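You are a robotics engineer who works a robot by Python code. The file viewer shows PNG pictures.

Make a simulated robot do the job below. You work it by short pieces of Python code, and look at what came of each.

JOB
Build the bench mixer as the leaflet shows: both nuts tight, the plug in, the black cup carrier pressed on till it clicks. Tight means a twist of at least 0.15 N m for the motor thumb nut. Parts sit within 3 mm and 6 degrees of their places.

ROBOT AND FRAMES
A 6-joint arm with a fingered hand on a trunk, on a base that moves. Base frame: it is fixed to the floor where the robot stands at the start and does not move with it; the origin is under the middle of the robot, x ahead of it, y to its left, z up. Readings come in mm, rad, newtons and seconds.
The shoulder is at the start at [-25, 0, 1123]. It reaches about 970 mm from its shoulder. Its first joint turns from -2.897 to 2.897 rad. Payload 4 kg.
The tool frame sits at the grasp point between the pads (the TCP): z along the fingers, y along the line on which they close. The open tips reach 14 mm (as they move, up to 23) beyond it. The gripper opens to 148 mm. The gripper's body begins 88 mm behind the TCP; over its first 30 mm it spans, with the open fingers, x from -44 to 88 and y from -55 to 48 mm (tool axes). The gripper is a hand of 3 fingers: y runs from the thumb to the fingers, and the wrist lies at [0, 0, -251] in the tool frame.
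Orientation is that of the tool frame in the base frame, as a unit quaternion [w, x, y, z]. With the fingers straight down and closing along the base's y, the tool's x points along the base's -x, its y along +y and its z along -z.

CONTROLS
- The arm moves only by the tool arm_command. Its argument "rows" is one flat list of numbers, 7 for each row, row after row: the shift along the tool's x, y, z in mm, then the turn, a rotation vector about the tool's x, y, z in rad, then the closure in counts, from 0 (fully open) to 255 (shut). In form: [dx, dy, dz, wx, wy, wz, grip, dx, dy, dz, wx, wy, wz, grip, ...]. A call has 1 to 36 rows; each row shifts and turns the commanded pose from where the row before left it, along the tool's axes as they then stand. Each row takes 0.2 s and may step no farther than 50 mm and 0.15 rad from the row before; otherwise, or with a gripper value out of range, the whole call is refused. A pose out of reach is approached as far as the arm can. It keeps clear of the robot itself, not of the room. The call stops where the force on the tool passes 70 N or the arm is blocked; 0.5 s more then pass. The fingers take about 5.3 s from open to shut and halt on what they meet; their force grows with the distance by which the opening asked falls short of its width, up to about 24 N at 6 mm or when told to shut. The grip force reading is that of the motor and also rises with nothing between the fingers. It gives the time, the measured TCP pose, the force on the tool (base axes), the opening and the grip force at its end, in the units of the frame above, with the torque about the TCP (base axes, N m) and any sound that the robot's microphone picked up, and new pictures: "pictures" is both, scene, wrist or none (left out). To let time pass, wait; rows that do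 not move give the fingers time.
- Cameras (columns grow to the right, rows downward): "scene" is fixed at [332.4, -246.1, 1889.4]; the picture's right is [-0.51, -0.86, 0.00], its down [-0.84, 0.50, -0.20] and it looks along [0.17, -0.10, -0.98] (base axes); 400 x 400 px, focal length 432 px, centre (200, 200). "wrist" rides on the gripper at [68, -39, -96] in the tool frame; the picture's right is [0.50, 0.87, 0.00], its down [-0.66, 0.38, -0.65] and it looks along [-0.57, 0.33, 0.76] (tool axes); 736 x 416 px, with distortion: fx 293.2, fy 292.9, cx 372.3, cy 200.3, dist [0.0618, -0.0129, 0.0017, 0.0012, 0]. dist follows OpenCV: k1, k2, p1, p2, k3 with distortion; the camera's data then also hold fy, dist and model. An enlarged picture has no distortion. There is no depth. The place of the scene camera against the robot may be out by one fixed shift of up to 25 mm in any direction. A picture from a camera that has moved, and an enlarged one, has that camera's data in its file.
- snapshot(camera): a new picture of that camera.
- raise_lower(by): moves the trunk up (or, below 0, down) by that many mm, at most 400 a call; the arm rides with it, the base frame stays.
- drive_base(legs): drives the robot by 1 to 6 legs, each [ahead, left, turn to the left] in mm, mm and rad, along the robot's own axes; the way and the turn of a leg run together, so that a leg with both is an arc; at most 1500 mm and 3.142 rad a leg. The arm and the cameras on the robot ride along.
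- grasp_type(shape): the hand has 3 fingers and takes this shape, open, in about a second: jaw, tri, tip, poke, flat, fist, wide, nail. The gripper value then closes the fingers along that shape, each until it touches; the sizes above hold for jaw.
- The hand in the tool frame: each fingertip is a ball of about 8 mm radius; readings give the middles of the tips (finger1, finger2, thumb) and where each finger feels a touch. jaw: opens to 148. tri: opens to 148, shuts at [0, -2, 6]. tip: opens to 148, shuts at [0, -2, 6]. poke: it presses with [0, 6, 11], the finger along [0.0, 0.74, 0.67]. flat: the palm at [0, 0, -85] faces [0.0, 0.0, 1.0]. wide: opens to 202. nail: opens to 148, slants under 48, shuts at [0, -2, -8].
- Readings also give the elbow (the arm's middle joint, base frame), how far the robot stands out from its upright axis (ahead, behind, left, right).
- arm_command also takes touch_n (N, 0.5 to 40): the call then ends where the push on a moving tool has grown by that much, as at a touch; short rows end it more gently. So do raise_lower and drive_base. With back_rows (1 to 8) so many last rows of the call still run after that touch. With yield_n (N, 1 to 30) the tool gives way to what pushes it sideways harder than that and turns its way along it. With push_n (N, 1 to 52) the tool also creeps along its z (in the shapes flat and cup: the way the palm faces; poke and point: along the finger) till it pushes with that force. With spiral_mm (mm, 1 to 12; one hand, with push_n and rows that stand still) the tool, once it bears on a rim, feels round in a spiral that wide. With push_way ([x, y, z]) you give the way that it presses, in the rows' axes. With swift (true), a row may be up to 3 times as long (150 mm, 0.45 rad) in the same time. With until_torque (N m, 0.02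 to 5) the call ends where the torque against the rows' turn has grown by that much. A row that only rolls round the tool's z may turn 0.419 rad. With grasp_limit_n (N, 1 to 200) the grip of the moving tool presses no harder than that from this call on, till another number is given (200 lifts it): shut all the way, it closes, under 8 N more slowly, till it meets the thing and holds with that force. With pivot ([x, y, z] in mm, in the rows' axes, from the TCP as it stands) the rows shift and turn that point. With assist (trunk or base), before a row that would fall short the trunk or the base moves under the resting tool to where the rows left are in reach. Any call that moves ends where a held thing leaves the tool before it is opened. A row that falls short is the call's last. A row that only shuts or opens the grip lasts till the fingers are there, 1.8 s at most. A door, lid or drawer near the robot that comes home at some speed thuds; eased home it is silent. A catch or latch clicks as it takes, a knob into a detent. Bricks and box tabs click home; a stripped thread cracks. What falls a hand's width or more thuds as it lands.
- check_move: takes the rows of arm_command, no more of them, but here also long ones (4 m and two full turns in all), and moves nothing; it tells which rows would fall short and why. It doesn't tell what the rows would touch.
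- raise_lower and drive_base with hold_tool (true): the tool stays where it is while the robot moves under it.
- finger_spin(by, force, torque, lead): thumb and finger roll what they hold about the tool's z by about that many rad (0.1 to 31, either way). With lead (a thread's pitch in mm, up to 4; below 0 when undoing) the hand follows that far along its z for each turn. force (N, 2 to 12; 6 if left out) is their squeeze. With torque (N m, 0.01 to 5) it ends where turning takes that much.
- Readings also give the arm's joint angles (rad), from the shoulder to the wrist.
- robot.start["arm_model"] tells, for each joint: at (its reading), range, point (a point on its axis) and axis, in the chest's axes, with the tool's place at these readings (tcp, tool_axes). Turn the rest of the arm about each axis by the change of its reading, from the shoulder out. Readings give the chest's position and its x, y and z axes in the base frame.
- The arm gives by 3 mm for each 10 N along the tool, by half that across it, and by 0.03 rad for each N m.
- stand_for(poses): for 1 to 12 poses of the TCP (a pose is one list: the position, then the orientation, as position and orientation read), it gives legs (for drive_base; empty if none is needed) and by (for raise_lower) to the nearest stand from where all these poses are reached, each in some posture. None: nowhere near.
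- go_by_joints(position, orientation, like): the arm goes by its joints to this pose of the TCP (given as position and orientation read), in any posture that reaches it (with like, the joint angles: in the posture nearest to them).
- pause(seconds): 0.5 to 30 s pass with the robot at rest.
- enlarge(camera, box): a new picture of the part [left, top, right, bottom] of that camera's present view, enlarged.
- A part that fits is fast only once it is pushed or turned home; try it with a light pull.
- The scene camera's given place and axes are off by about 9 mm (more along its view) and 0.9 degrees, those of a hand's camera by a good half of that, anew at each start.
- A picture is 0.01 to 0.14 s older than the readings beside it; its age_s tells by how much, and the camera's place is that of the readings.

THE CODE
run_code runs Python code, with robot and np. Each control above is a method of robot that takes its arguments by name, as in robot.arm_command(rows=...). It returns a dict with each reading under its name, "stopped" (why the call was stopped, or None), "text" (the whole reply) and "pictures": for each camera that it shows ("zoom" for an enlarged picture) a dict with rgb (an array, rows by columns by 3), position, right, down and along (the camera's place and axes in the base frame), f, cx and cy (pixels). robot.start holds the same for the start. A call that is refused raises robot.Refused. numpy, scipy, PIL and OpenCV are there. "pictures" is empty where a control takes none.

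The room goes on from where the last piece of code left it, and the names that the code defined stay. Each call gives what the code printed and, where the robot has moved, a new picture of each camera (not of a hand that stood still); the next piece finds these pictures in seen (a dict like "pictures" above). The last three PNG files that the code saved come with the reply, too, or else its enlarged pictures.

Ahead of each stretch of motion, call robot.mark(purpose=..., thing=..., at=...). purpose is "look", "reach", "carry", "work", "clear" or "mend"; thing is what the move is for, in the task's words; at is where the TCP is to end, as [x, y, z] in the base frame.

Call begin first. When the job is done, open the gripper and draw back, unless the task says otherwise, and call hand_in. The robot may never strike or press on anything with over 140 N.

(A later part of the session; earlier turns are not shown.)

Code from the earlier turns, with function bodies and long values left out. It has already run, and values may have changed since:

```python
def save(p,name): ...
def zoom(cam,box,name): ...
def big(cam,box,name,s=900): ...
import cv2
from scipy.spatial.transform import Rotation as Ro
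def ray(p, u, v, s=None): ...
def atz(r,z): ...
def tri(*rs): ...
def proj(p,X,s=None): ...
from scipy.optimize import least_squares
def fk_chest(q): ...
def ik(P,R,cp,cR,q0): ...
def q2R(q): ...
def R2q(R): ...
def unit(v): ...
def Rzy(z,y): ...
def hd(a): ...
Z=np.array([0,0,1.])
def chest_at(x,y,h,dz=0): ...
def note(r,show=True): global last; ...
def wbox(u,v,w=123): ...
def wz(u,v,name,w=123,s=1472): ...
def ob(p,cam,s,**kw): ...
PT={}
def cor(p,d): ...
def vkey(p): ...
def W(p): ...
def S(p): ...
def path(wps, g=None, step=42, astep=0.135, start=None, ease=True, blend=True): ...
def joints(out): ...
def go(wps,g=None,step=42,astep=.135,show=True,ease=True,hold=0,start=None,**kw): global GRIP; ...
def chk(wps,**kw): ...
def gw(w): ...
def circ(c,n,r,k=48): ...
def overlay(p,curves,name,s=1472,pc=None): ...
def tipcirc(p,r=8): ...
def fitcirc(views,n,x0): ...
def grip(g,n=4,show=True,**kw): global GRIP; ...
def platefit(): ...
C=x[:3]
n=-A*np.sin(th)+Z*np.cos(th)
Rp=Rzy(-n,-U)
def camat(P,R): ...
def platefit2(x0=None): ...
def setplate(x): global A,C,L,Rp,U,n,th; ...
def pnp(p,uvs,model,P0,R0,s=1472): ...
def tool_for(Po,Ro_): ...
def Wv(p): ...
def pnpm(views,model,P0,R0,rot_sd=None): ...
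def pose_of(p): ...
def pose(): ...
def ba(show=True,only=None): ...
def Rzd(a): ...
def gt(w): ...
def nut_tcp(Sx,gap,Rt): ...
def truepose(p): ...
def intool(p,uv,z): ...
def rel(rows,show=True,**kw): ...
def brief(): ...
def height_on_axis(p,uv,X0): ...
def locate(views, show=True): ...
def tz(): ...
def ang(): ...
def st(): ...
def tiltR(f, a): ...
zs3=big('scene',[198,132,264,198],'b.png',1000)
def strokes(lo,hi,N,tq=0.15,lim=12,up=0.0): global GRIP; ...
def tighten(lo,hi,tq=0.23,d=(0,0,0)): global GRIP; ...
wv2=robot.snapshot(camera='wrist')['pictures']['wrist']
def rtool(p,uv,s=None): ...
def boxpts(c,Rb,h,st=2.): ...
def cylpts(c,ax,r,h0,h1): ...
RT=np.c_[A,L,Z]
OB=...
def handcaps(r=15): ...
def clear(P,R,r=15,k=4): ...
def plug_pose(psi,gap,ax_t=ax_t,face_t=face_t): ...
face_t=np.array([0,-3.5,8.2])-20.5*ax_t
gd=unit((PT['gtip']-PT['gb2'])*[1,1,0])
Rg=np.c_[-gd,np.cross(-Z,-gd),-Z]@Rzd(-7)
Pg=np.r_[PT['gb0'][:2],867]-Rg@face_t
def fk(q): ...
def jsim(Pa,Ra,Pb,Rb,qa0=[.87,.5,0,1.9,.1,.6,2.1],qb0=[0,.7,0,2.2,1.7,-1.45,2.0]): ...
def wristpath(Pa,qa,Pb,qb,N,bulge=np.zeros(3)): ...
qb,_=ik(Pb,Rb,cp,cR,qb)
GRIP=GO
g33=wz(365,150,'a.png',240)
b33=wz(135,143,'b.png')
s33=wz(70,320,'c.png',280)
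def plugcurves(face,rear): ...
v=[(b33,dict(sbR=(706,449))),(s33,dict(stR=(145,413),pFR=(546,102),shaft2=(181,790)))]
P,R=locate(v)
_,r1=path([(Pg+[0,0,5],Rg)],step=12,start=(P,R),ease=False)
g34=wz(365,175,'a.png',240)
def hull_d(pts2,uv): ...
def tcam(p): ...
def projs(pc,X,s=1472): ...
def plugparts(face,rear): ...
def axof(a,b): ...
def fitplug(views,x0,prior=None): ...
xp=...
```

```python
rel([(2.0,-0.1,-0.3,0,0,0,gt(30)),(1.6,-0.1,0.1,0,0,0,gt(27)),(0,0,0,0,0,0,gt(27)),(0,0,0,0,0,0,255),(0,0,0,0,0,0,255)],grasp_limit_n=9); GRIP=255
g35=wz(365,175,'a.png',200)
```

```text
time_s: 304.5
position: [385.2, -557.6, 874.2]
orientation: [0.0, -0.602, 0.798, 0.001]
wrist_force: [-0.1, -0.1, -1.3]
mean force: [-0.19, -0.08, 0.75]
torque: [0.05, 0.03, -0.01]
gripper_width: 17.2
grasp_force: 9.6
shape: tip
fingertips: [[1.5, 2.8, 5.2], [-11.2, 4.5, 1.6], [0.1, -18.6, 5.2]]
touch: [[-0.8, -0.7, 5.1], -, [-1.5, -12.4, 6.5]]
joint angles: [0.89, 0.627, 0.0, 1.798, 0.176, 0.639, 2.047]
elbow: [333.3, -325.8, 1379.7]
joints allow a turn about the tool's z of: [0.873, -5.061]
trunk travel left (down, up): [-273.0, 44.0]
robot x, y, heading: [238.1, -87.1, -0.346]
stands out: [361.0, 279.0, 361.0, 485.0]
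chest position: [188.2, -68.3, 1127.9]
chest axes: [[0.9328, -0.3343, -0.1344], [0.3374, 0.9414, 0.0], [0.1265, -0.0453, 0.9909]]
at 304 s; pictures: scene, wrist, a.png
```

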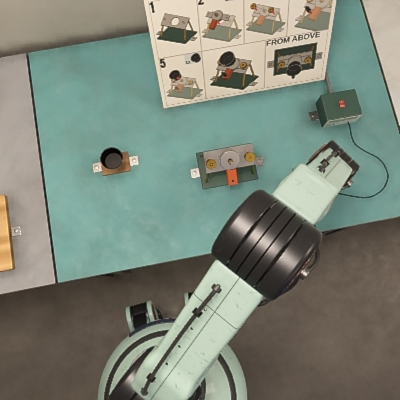

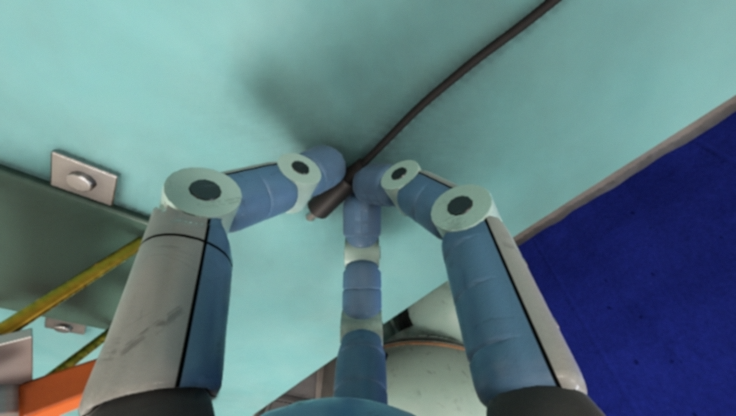

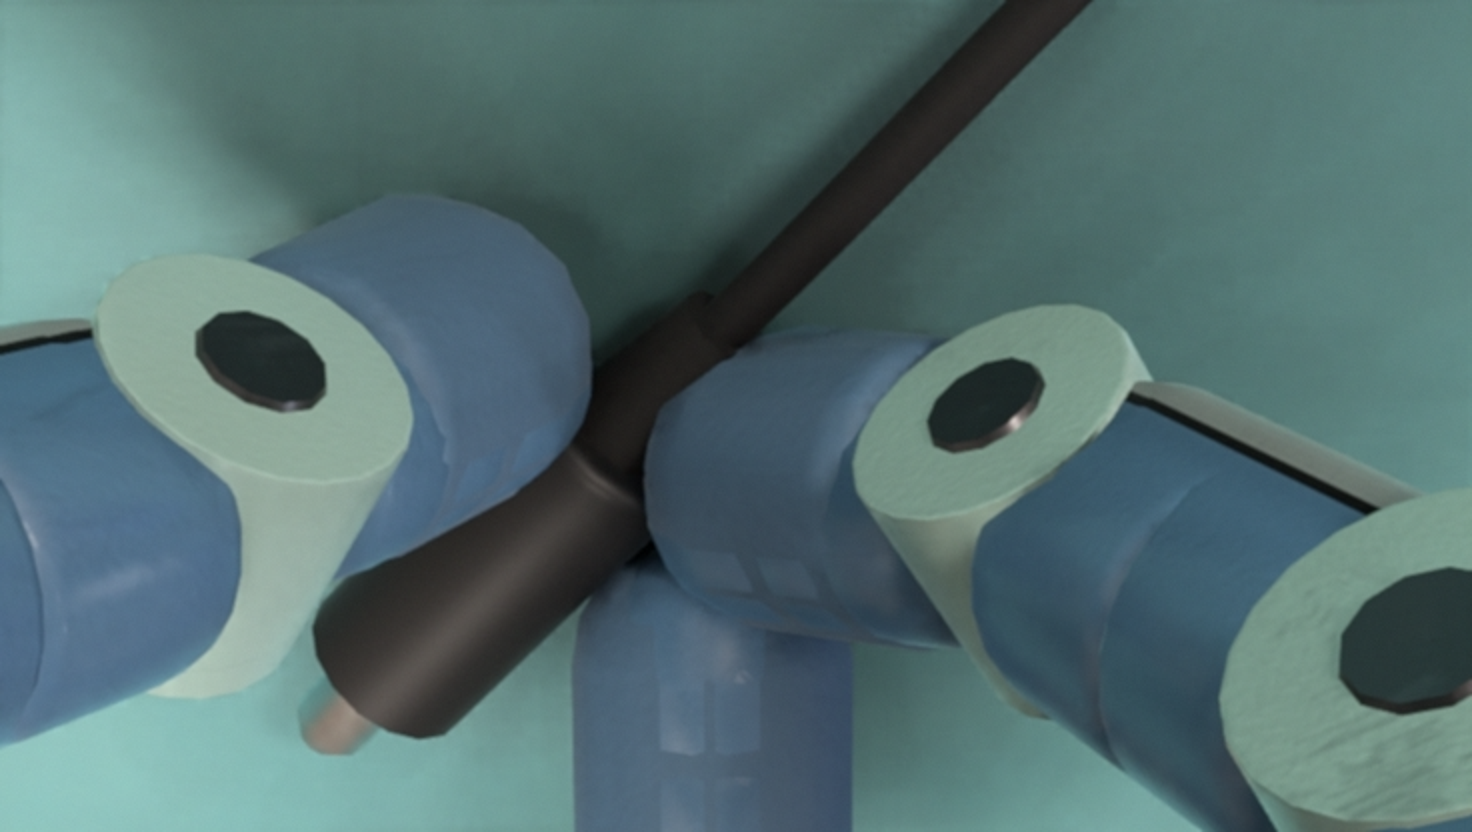

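```python
g35b=wz(345,190,'b.png',123)
pts35=dict(body=[(314,628),(340,580),(330,680),(385,730),(430,737),(460,718),(550,632),(630,560)],rel=[(698,294),(640,337)],pin=[(301,725),(335,755)])
xp=fitplug([(tcam(g35),1472,pts35)],[-20,-10,3,.2,0.1]); print(xp,np.degrees(xp[3:]))
overlay(g35,plugcurves(xp[:3],axof(*xp[3:])),'a.png',pc=tcam(g35))
z=big('scene',[280,120,400,240],'c.png',900)
```

```text
res [-0.1 -3.2  1.2 -0.9 -1.1  1.   2.1 -0.1 -0.4  1.7  2.5 -2. ] sd [0.33  0.087 0.327 0.004 0.008]
[-25.322 -11.314   6.853   0.169  -0.04 ] [ 9.679 -2.294]
at 304 s; pictures: b.png, a.png, c.png
```

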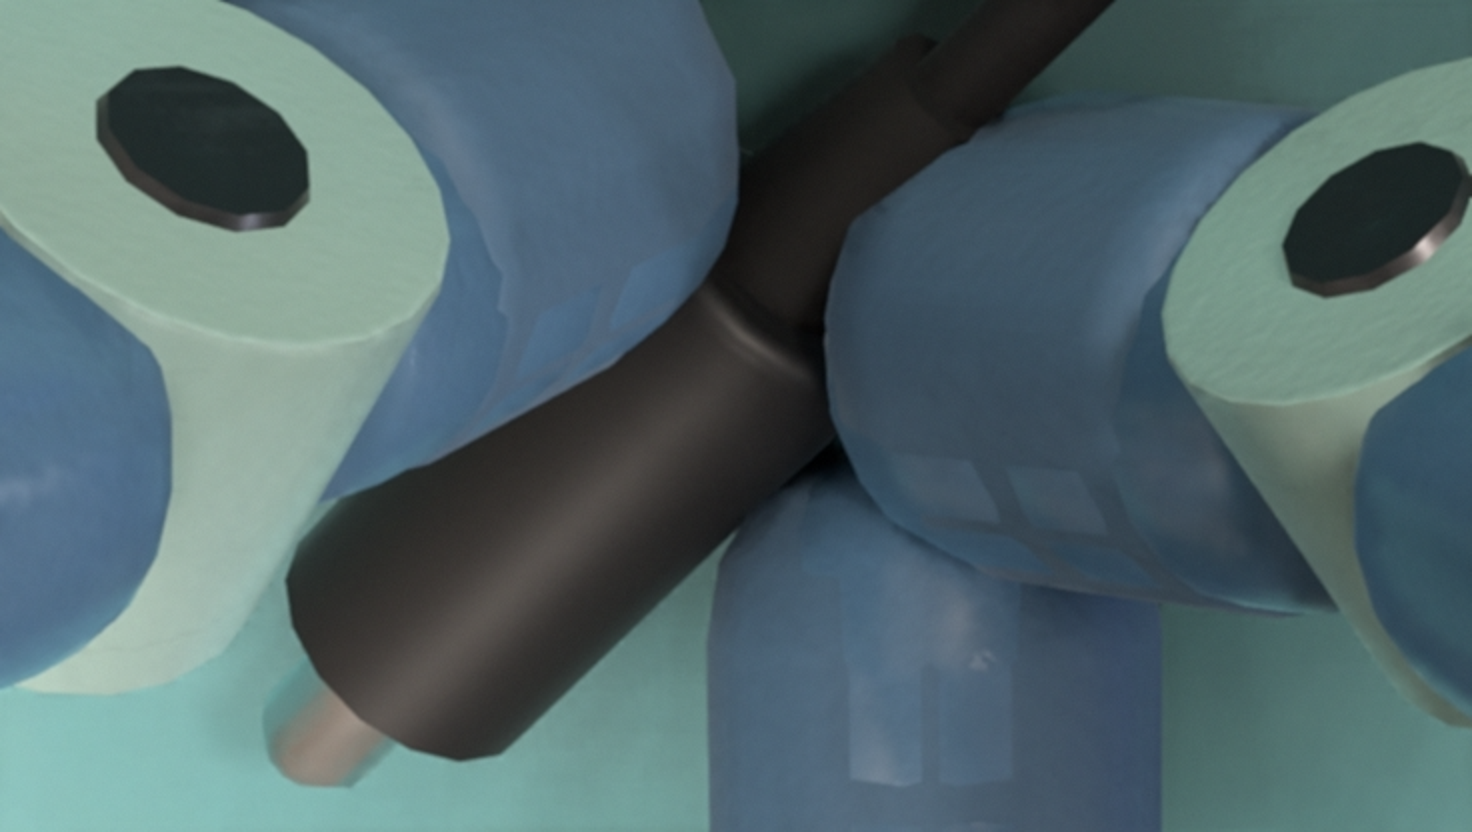

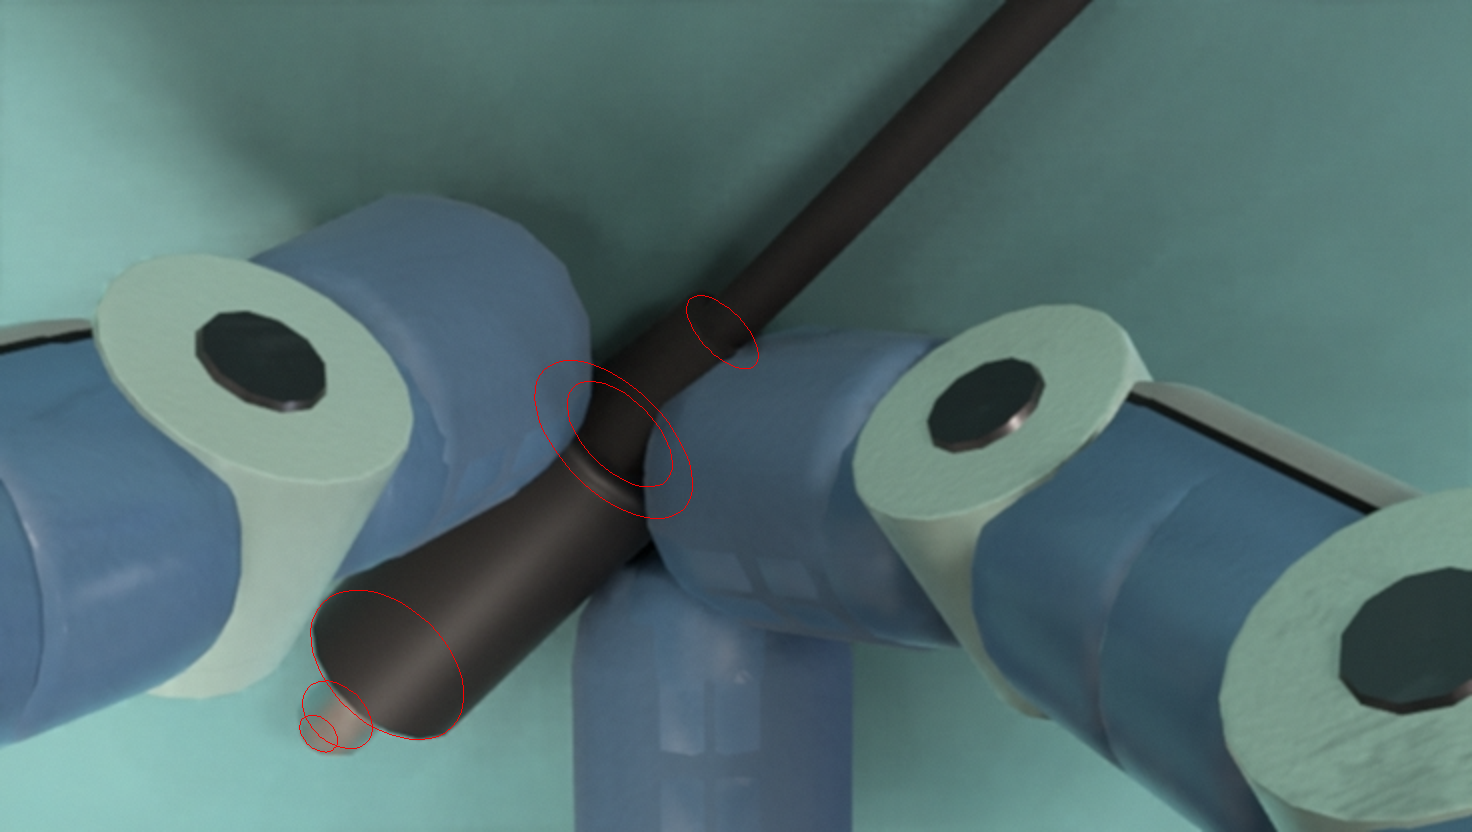

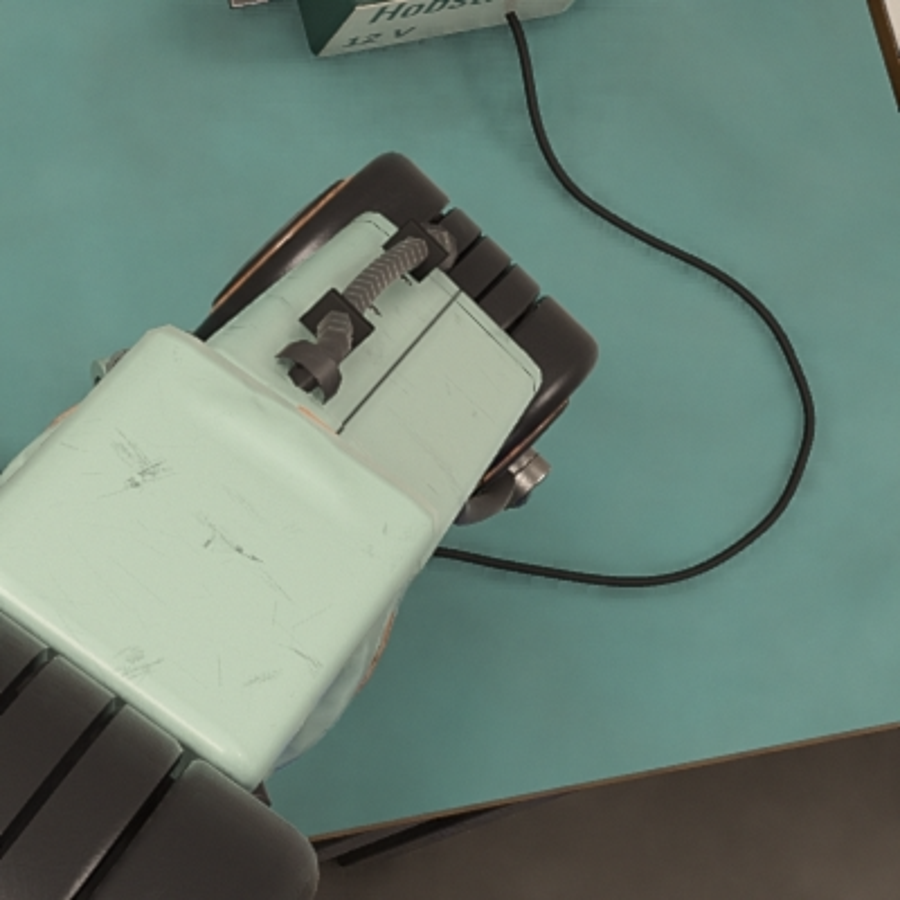

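```python
face_t=xp[:3].copy(); ax_t=axof(*xp[3:])
robot.mark(purpose='carry',thing='plug',at=[float(v) for v in plug_pose(6,0,ax_t,face_t)[0]])
rel([(0,0,-4),(0,0,-8),(0,0,-10),(0,0,-12)])
g36=wz(365,175,'a.png',200)
overlay(g36,plugcurves(xp[:3],axof(*xp[3:])),'b.png',pc=tcam(g36))
```

```text
time_s: 305.8
position: [385.9, -556.5, 908.9]
orientation: [0.0, -0.602, 0.798, 0.001]
wrist_force: [-0.5, -0.3, 0.5]
torque: [-0.03, 0.01, 0.02]
gripper_width: 14.5
grasp_force: 8.7
shape: tip
fingertips: [[1.5, 2.8, 5.2], [-10.2, 4.5, 2.8], [-0.3, -17.0, 4.5]]
touch: [[-0.7, -0.1, 6.6], -, [-0.5, -11.7, 7.4]]
joint angles: [0.897, 0.562, 0.0, 1.794, 0.162, 0.707, 2.058]
elbow: [326.6, -309.7, 1396.7]
joints allow a turn about the tool's z of: [0.873, -5.061]
trunk travel left (down, up): [-273.0, 44.0]
robot x, y, heading: [238.1, -87.1, -0.346]
stands out: [361.0, 279.0, 361.0, 485.0]
chest position: [188.2, -68.4, 1127.9]
chest axes: [[0.9328, -0.3343, -0.1344], [0.3374, 0.9414, 0.0], [0.1265, -0.0454, 0.9909]]
at 306 s; pictures: scene, wrist, a.png, b.png
```

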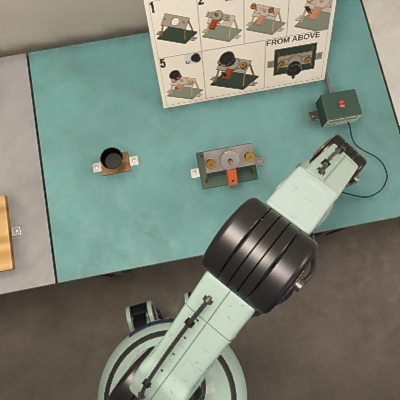

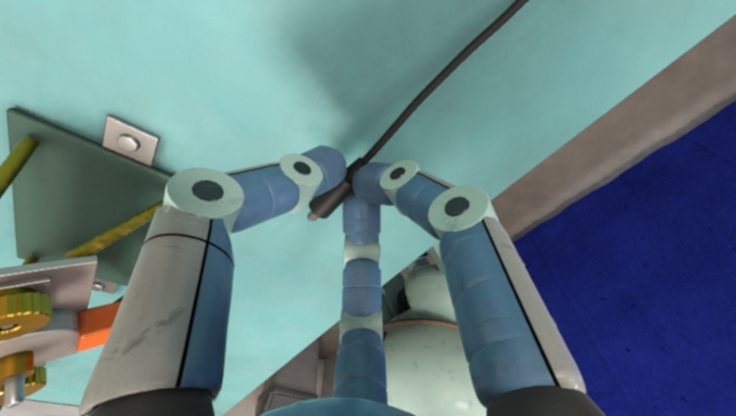

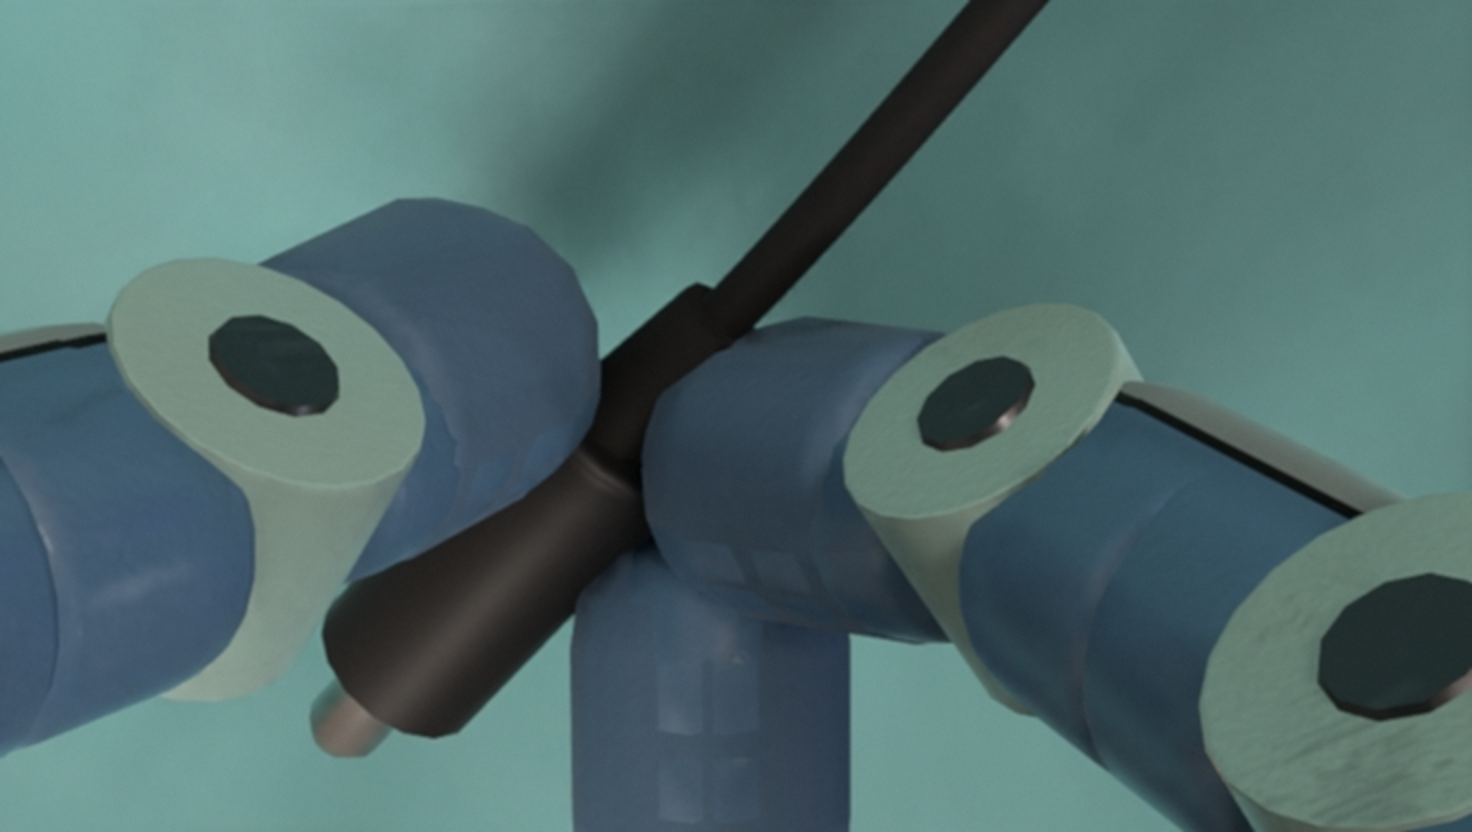

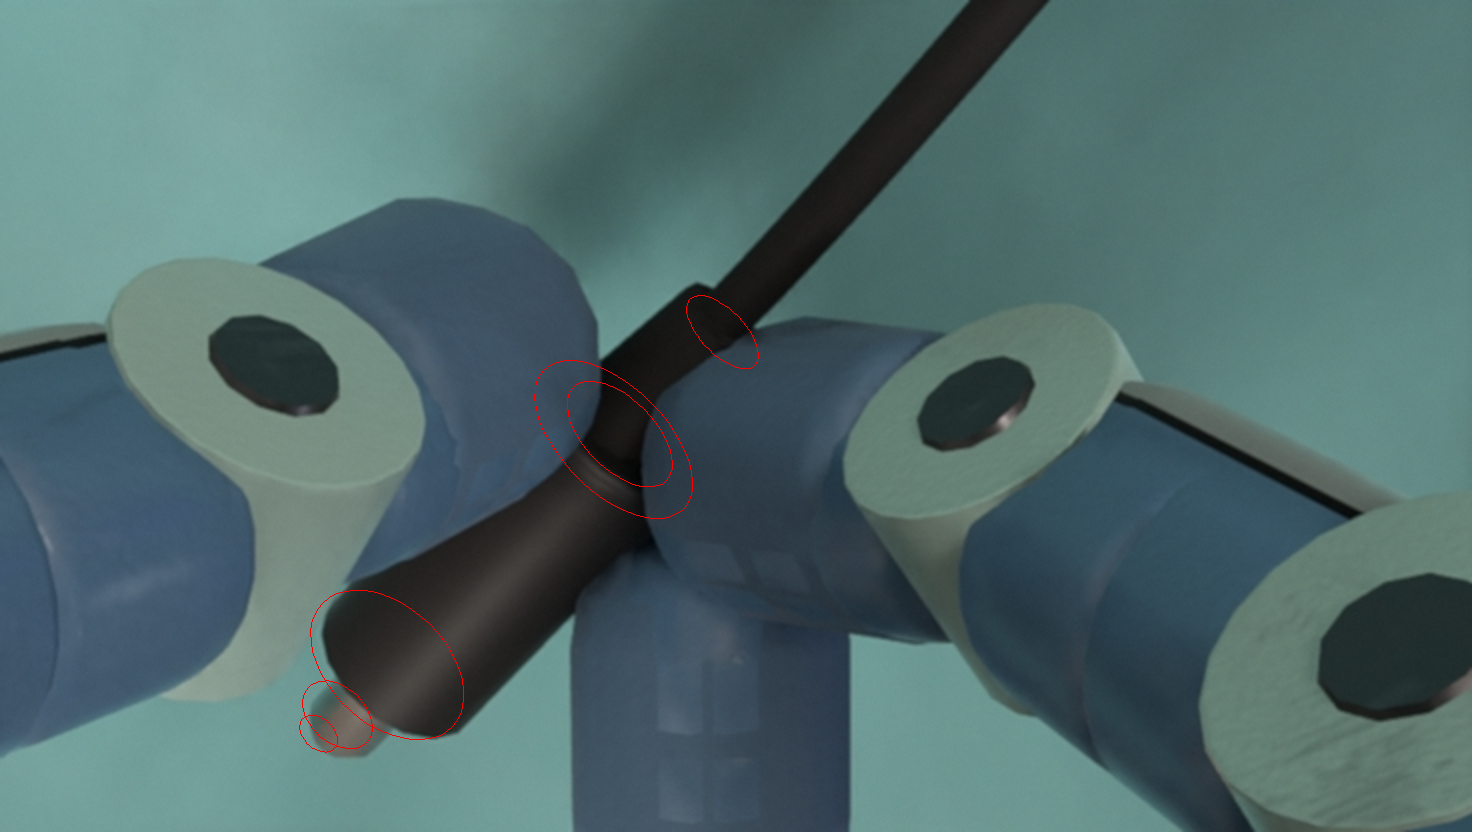

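```python
face_t=np.array([-25,-10.5,6.5]); ax_t=axof(np.radians(8),0)
cp=np.array(last['chest position']); cR=np.array(last['chest axes']).T
P,R=pose()
Pb,Rb=plug_pose(8,27,ax_t,face_t); print(clear(*plug_pose(8,0,ax_t,face_t),14))
qa,_=ik(P,R,cp,cR,last['joint angles']); qb,_=ik(Pb,Rb,cp,cR,qb)
o2,qs=wristpath(P,qa,Pb,qb,18,np.array([-8,0,24.]))
def rows_of(P,R,out):
    rows=[]
    for q,Q in out:
        rows+=list(R.T@(q-P))+list(Ro.from_matrix(R.T@Q).as_rotvec())+[GRIP]; P,R=q,Q
    return [float(v) for v in rows]
rows=rows_of(P,R,o2); print(np.linalg.norm(np.array(rows).reshape(-1,7)[:,3:6],axis=1))
print([round(min(np.linalg.norm(X-(p+r@(face_t-9*ax_t)),axis=1).min() for X in OB.values())) for p,r in o2],[round(q[5],2) for q in qs])
t_=robot.check_move(rows=rows)['text']; print(t_)
if t_.startswith('every'):
    note(robot.arm_command(rows=rows[:7*9]),False); print(last['joint angles'],qs[8],last['stopped'],last['gripper_width'])
    if last['joint angles'][5]<-0.2 and not last['stopped']:
        note(robot.arm_command(rows=rows[7*9:]))
g37=wz(345,200,'a.png',240)
```

```text
[(4.4, 'f2d', 'box'), (6.5, 'thp', 'nutL'), (6.9, 'f2m', 'box'), (8.5, 'thm', 'nutL')]
[0.123 0.117 0.111 0.104 0.097 0.091 0.085 0.08  0.078 0.077 0.08  0.084 0.091 0.1   0.109 0.117 0.125 0.132]
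[77, 75, 75, 73, 68, 65, 62, 60, 57, 54, 48, 42, 36, 31, 26, 22, 20, 18] [np.float64(0.59), np.float64(0.46), np.float64(0.34), np.float64(0.22), np.float64(0.09), np.float64(-0.03), np.float64(-0.15), np.float64(-0.27), np.float64(-0.4), np.float64(-0.52), np.float64(-0.64), np.float64(-0.77), np.float64(-0.89), np.float64(-1.01), np.float64(-1.14), np.float64(-1.26), np.float64(-1.38), np.float64(-1.5)]
every row is in reach
fingertips at the last pose, as now bent (base frame): [[454.0, -411.0, 958.0], [458.0, -411.0, 947.0], [470.0, -421.0, 965.0]]
[0.571, 0.225, 0.0, 2.464, 0.937, -0.398, 2.051] [ 0.572  0.224  0.     2.462  0.956 -0.397  2.032] stopped in row 9: the held thing left the tool; the commanded pose is now the measured one 9.3
at 308 s; pictures: scene, wrist, a.png
```

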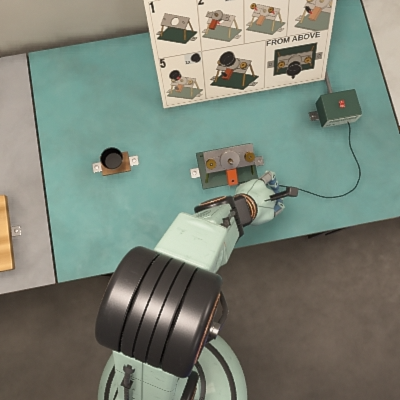

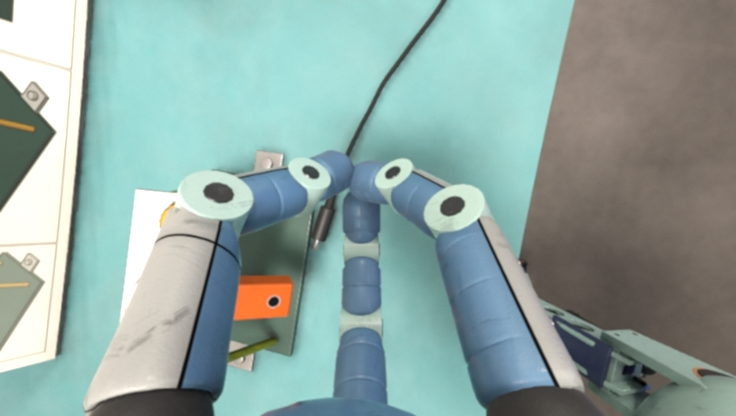

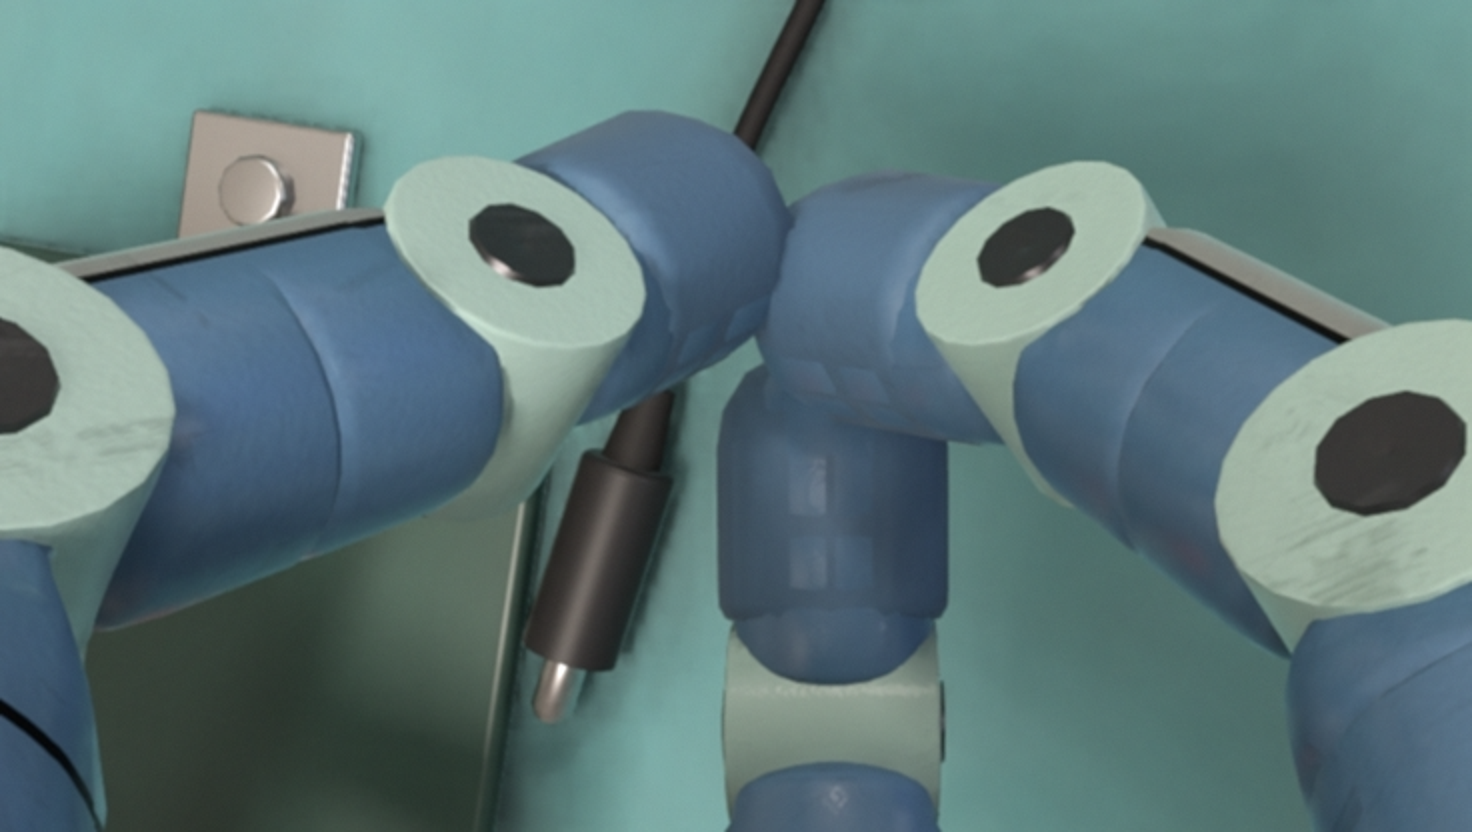

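```python
print(last['text'])
z37=big('scene',[215,150,281,216],'a.png',1000)
g37b=wz(322,222,'b.png'); k37=wz(265,300,'c.png',200)
print({k:proj(W(k37),PT[k],1472).round() for k in ('sock2','sbL')},proj(W(g37),PT['sbR'],1472))
```

```text
time_s: 308.0
position: [414.3, -482.7, 957.3]
orientation: [-0.116, -0.357, 0.87, -0.32]
wrist_force: [-0.3, 0.0, -0.1]
torque: [-0.03, -0.02, 0.01]
gripper_width: 9.3
grasp_force: 0.0
shape: tip
fingertips: [[3.1, 1.1, 4.5], [-11.3, 5.2, 4.5], [-0.6, -12.8, 5.3]]
joint angles: [0.571, 0.225, 0.0, 2.464, 0.937, -0.398, 2.051]
elbow: [331.5, -188.2, 1463.9]
joints allow a turn about the tool's z of: [0.873, -5.061]
trunk travel left (down, up): [-273.0, 44.0]
robot x, y, heading: [238.1, -87.1, -0.346]
stands out: [345.0, 279.0, 360.0, 333.0]
chest position: [188.0, -68.5, 1127.9]
chest axes: [[0.9329, -0.3343, -0.1343], [0.3374, 0.9414, 0.0002], [0.1263, -0.0455, 0.9909]]
stopped in row 9: the held thing left the tool; the commanded pose is now the measured one
{'sock2': array([789., 425.]), 'sbL': array([537., 835.])} [247.961 187.948]
at 308 s; pictures: a.png, b.png, c.png
```

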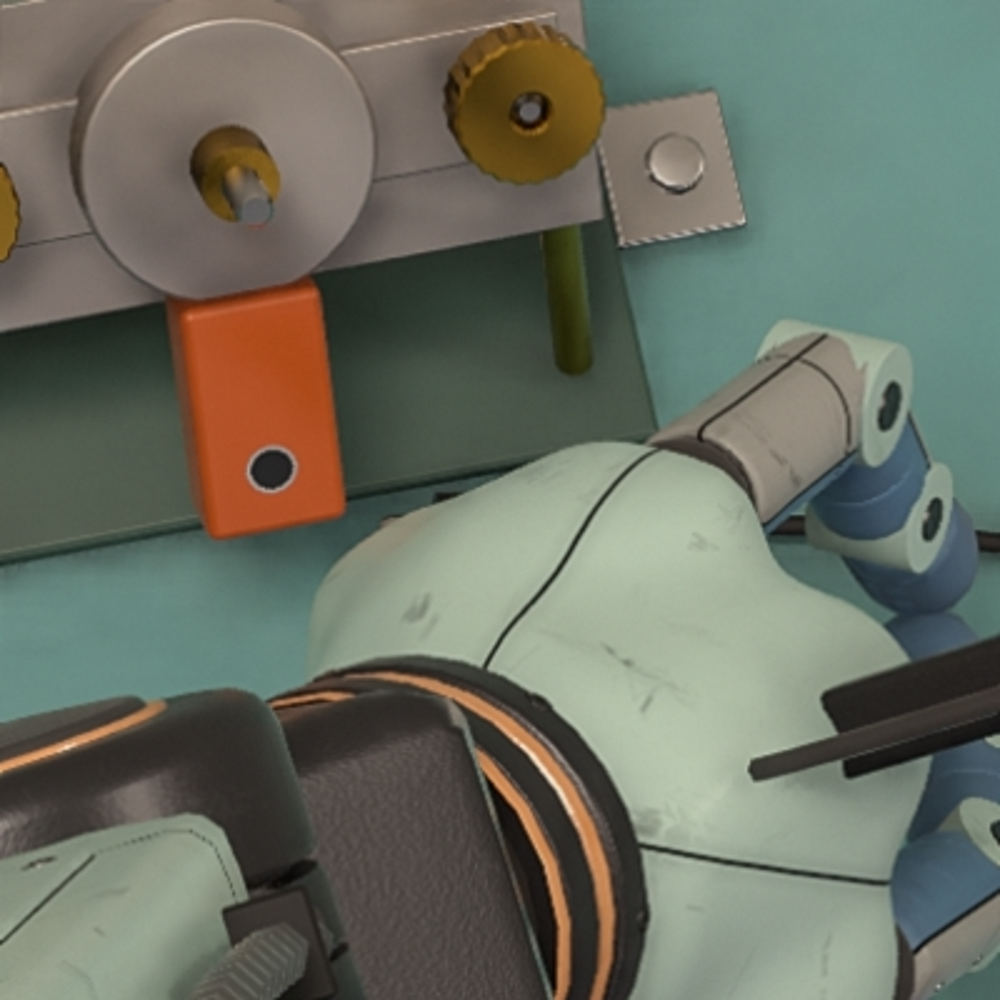

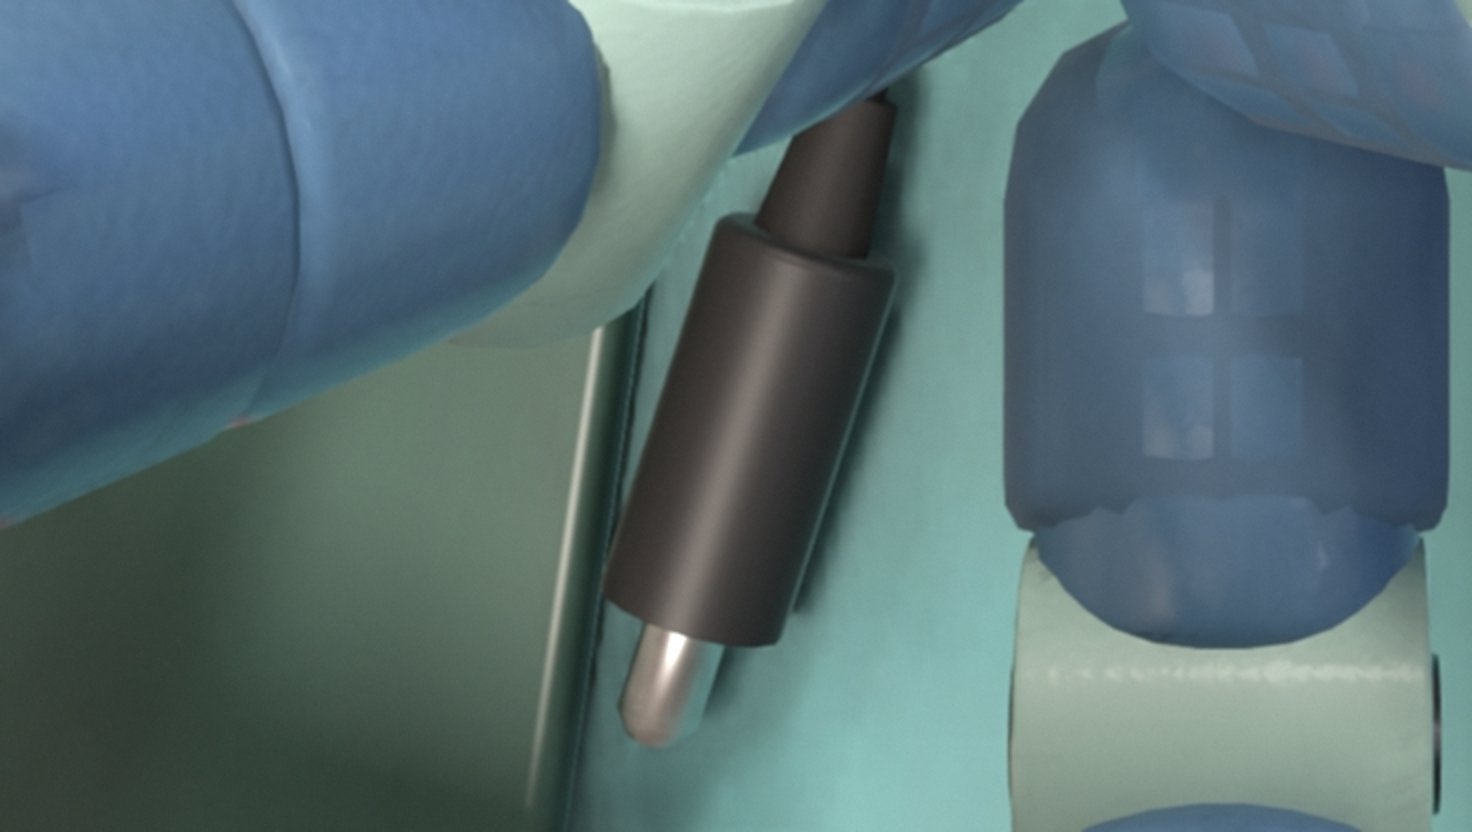

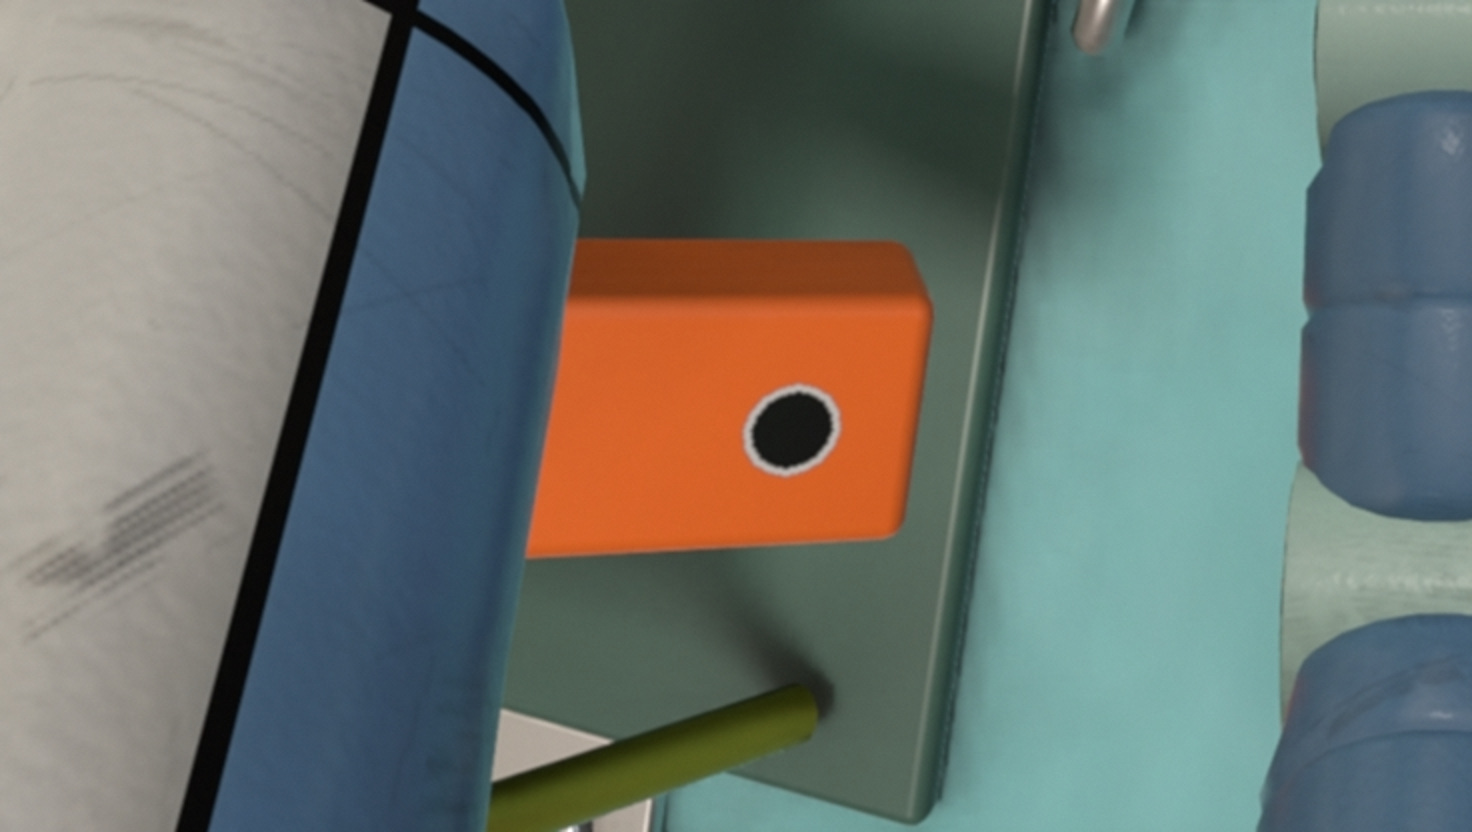

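```python
v=[(k37,dict(sock2=(792,430))),(g37,dict(sbR=(251,191)))]
P,R=locate(v)
for p,u in v: ob(p,'w',1472,**u)
xw=fitplug([(Wv(g37b),1472,dict(body=[(605,595),(660,410),(722,218),(893,272),(835,455),(776,643),(690,637)],rel=[(895,103)],pin=[(618,705),(652,748),(712,680)]))],[480,-470,867,np.radians(-118),0],lambda x:[(x[2]-867)/.3,x[4]/.003])
print(xw,np.degrees(xw[3]))
def tab(X): return RT.T@(np.array(X)-np.r_[C[:2],861])
print('face',tab(xw[:3]),'rear',tab(xw[:3]+26*axof(*xw[3:])),'end',tab(xw[:3]+36*axof(*xw[3:])))
print('base edge',[tab(atz(ray(Wv(g37b),*uv,1472),861)) for uv in ((643,310),(605,600),(570,820))],tab(atz(ray(Wv(k37),940,805,1472),861)))
zsc=S(zs3)
print('base FR',tab(atz(ray(zsc,914,705,1000),866)),'leg foot',tab(atz(ray(zsc,832,632,1000),867)),'sock',tab(PT['sock2']),'pFR',tab(PT['pFR']),'stR',tab(PT['stR']),'shaft',tab(PT['shaft2']))
def onplane(r,h): o,d=r; return Rp.T@(o+d*((C+h*n-o)@n)/(d@n)-C)
print('box',[onplane(ray(zsc,*uv,1000),16.5) for uv in ((441,581),(577,557),(603,787),(470,811))])
z=big('scene',[260,110,400,250],'c.png',900)
```

```text
loc res [ 0.1 -0.  -0.4 -0.  -0.3 -0.4 -0.   0.2 -0.2 -0.1]
res [-1.5  2.2 -0.6  0.5  2.7 -3.9  1.3 -2.  -0.6  0.2  0.7  1.4 -0.6] sd [0.095 0.036 0.219 0.003 0.003]
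[ 477.256 -457.449  867.419   -2.098   -0.002] -120.21988869892843
face [-53.406 -30.118   6.419] rear [-57.676 -55.765   6.372] end [-59.319 -65.629   6.354]
base edge [array([-44.621, -48.248,   0.   ]), array([-44.971, -28.216,   0.   ]), array([-44.8  , -12.768,   0.   ])] [-45.196  68.895   0.   ]
base FR [-44.018 -69.085   5.   ] leg foot [-29.798 -58.412   6.   ] sock [-50.13    0.694  58.883] pFR [-20.79  -57.617  59.193] stR [ -9.602 -45.003  87.692] shaft [-20.716   0.834 101.7  ]
box [array([-10.99 ,  21.074, -16.5  ]), array([ 10.091,  21.272, -16.5  ]), array([  9.778,  59.652, -16.5  ]), array([-11.187,  59.502, -16.5  ])]
at 308 s; pictures: c.png
```

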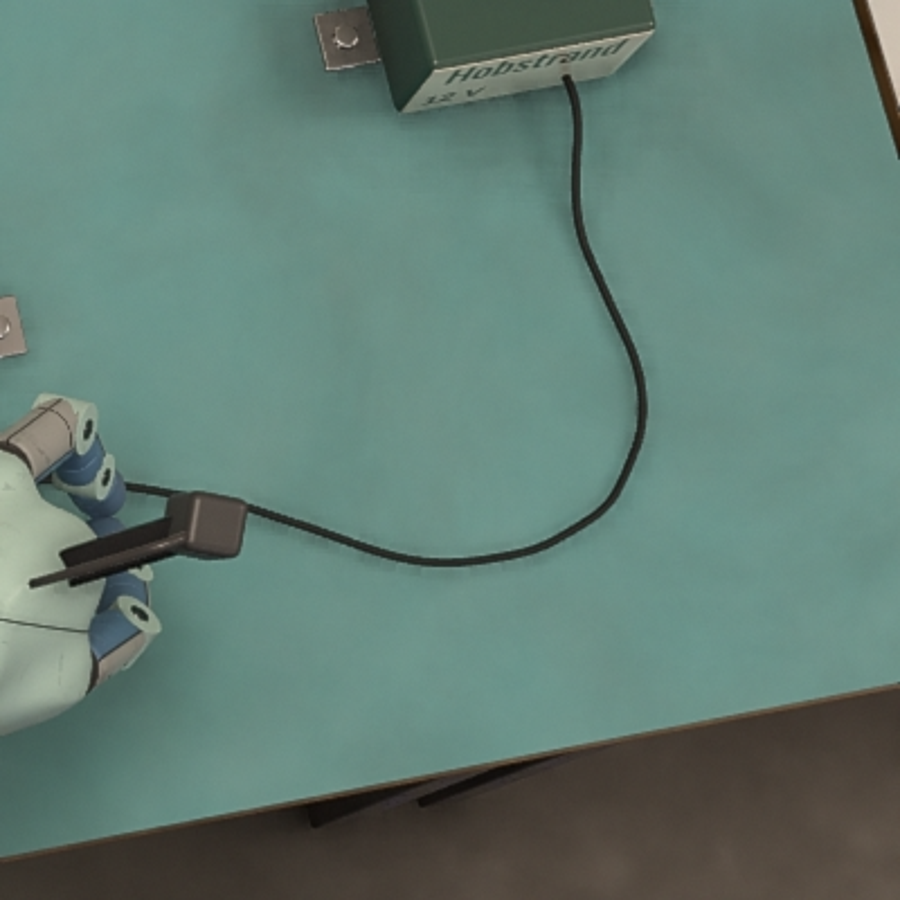

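```python
FG=[]
for r_,d_,m_ in ((15.5,(307,172),(211,191)),(21.7,(293,165),(195,189)),(28.5,(279,158),(178,186)),(38.6,(250,148),(143,183)),(50.4,(225,139),(112,183)),(82,(135,100),(114,183))):
    o,d=rtool(wv2,d_); a=o+d*(9-o[0])/d[0]; o,d=rtool(wv2,m_); b=o+d*(11-o[0])/d[0]; FG.append([r_,-a[1],a[2],-b[1],b[2]])
FG=np.array(FG); print(FG)
def handcaps(r=15):
    rs=[r]*3 if np.isscalar(r) else r
    caps={}
    for (nm,a),r in zip((('f1',30),('f2',150),('th',270)),rs):
        g=[np.interp(r,FG[:,0],FG[:,k]) for k in range(1,5)]
        if r<15.5: g[0]-=15.5-r; g[2]-=(15.5-r)*.6
        if 51<r<80: g[2]+=3
        e=np.array([np.cos(np.radians(a)),np.sin(np.radians(a)),0]); p=[e*r+6*Z,e*g[0]+g[1]*Z,e*g[2]+g[3]*Z,e*38-88*Z]
        caps[nm+'d']=(p[0],p[1],8.6); caps[nm+'m']=(p[1],p[2],10.5); caps[nm+'p']=(p[2],p[3],12)
    caps['palm']=(-115*Z,-125*Z,52); caps['wr']=(-150*Z,-251*Z,50); caps['cam']=(np.array([72,-41,-100.]),np.array([72,-41,-105.]),22)
    return caps
def fromtab(v): return np.r_[C[:2],861]+RT@np.array(v,float)
OB['box']=boxpts(C+Rp@[-0.6,40.4,-8.3],Rp,np.array([10.5,19.2,8.3]),1.)
OB['base']=boxpts(fromtab([0,0,3]),RT,np.array([45,69,3]),1.5)
OB['leg']=np.vstack([cylpts(fromtab([-30,s*58.4,6]),unit(fromtab([-15,s*52,60])-fromtab([-30,s*58.4,6])),3,h,h+8) for s in (1,-1) for h in range(0,50,10)])
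rear_w=axof(*xw[3:]); Rg2=np.c_[rear_w,np.cross(-Z,rear_w),-Z]; Rg2=Rzy(-Z,Rg2[:,1])
for r_ in (50,60,70,80):
    tipw=fromtab([-42.5,-48,15.5]); Pd=tipw-Rg2@[0,-r_,6]; print(r_,Pd,clear(Pd,Rg2,r_),clear(Pd+[0,0,20],Rg2,r_,2),clear(Pd+[0,0,60],Rg2,r_,2))
for a_ in (-75,-85,-95):
    Pd=fromtab([a_,-48,14.5])-Rg2@[0,-8.5,0]; print(a_,clear(Pd,Rg2,23,6)[3:])
for psi in (-5,5,15,25):
    print(psi,clear(*plug_pose(psi,0,axof(0,0),np.array([-16,-8,8.])),(8,8,19.5)))
```

```text
[[ 15.5    27.105 -14.921  49.206 -41.572]
 [ 21.7    32.4   -14.457  52.432 -42.784]
 [ 28.5    37.53  -14.005  55.776 -43.729]
 [ 38.6    46.949 -15.418  61.634 -46.4  ]
 [ 50.4    54.447 -16.351  65.859 -49.185]
 [ 82.     78.674 -16.365  65.601 -49.016]]
50 [ 437.908 -452.87   882.5  ] [(-1.2, 'thm', 'plate'), (0.7, 'thp', 'plate'), (0.9, 'thd', 'base'), (1.2, 'thp', 'nutR')] [(0.1, 'thp', 'nutR'), (0.2, 'thm', 'nutR')] [(13.3, 'thd', 'nutR'), (14.7, 'thm', 'nutR')]
60 [ 429.267 -447.837  882.5  ] [(0.9, 'thd', 'base'), (4.4, 'thm', 'plate'), (5.1, 'thp', 'plate'), (5.9, 'thd', 'leg')] [(5.4, 'thp', 'nutR'), (5.9, 'thm', 'nutR')] [(14.2, 'thd', 'nutR'), (16.5, 'thm', 'nutR')]
70 [ 420.626 -442.804  882.5  ] [(0.9, 'thd', 'base'), (5.9, 'thd', 'leg'), (6.9, 'f1d', 'table'), (6.9, 'f2d', 'table')] [(9.7, 'thd', 'leg'), (11.5, 'thm', 'plate')] [(14.9, 'thd', 'nutR'), (18.3, 'thd', 'plate')]
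80 [ 411.985 -437.771  882.5  ] [(0.9, 'thd', 'base'), (5.9, 'thd', 'leg'), (6.9, 'f1d', 'table'), (6.9, 'f2d', 'table')] [(9.7, 'thd', 'leg'), (13.8, 'thm', 'plate')] [(15.3, 'thd', 'nutR'), (18.3, 'thd', 'plate')]
-75 [(-0.1, 'f2d', 'table'), (-0.1, 'thd', 'table'), (0.1, 'thp', 'leg')]
-85 [(8.1, 'thp', 'plate'), (9.5, 'thp', 'leg'), (9.6, 'thm', 'plate')]
-95 [(18.0, 'thp', 'plate'), (18.4, 'f1m', 'table'), (18.4, 'f2m', 'table')]
-5 [(-1.2, 'f2d', 'box'), (3.9, 'wr', 'table'), (4.1, 'thp', 'nutL'), (4.2, 'f2m', 'box')]
5 [(-2.2, 'f2d', 'box'), (3.8, 'thp', 'nutL'), (4.7, 'f2m', 'box'), (5.3, 'thm', 'nutL')]
15 [(-2.3, 'f2d', 'box'), (3.8, 'thp', 'nutL'), (5.3, 'thm', 'nutL'), (5.9, 'f2m', 'box')]
25 [(-1.7, 'f2d', 'box'), (3.9, 'thp', 'nutL'), (4.9, 'thm', 'shaft'), (5.1, 'f2p', 'leg')]
at 308 s; pictures: none, as the robot has not moved
```

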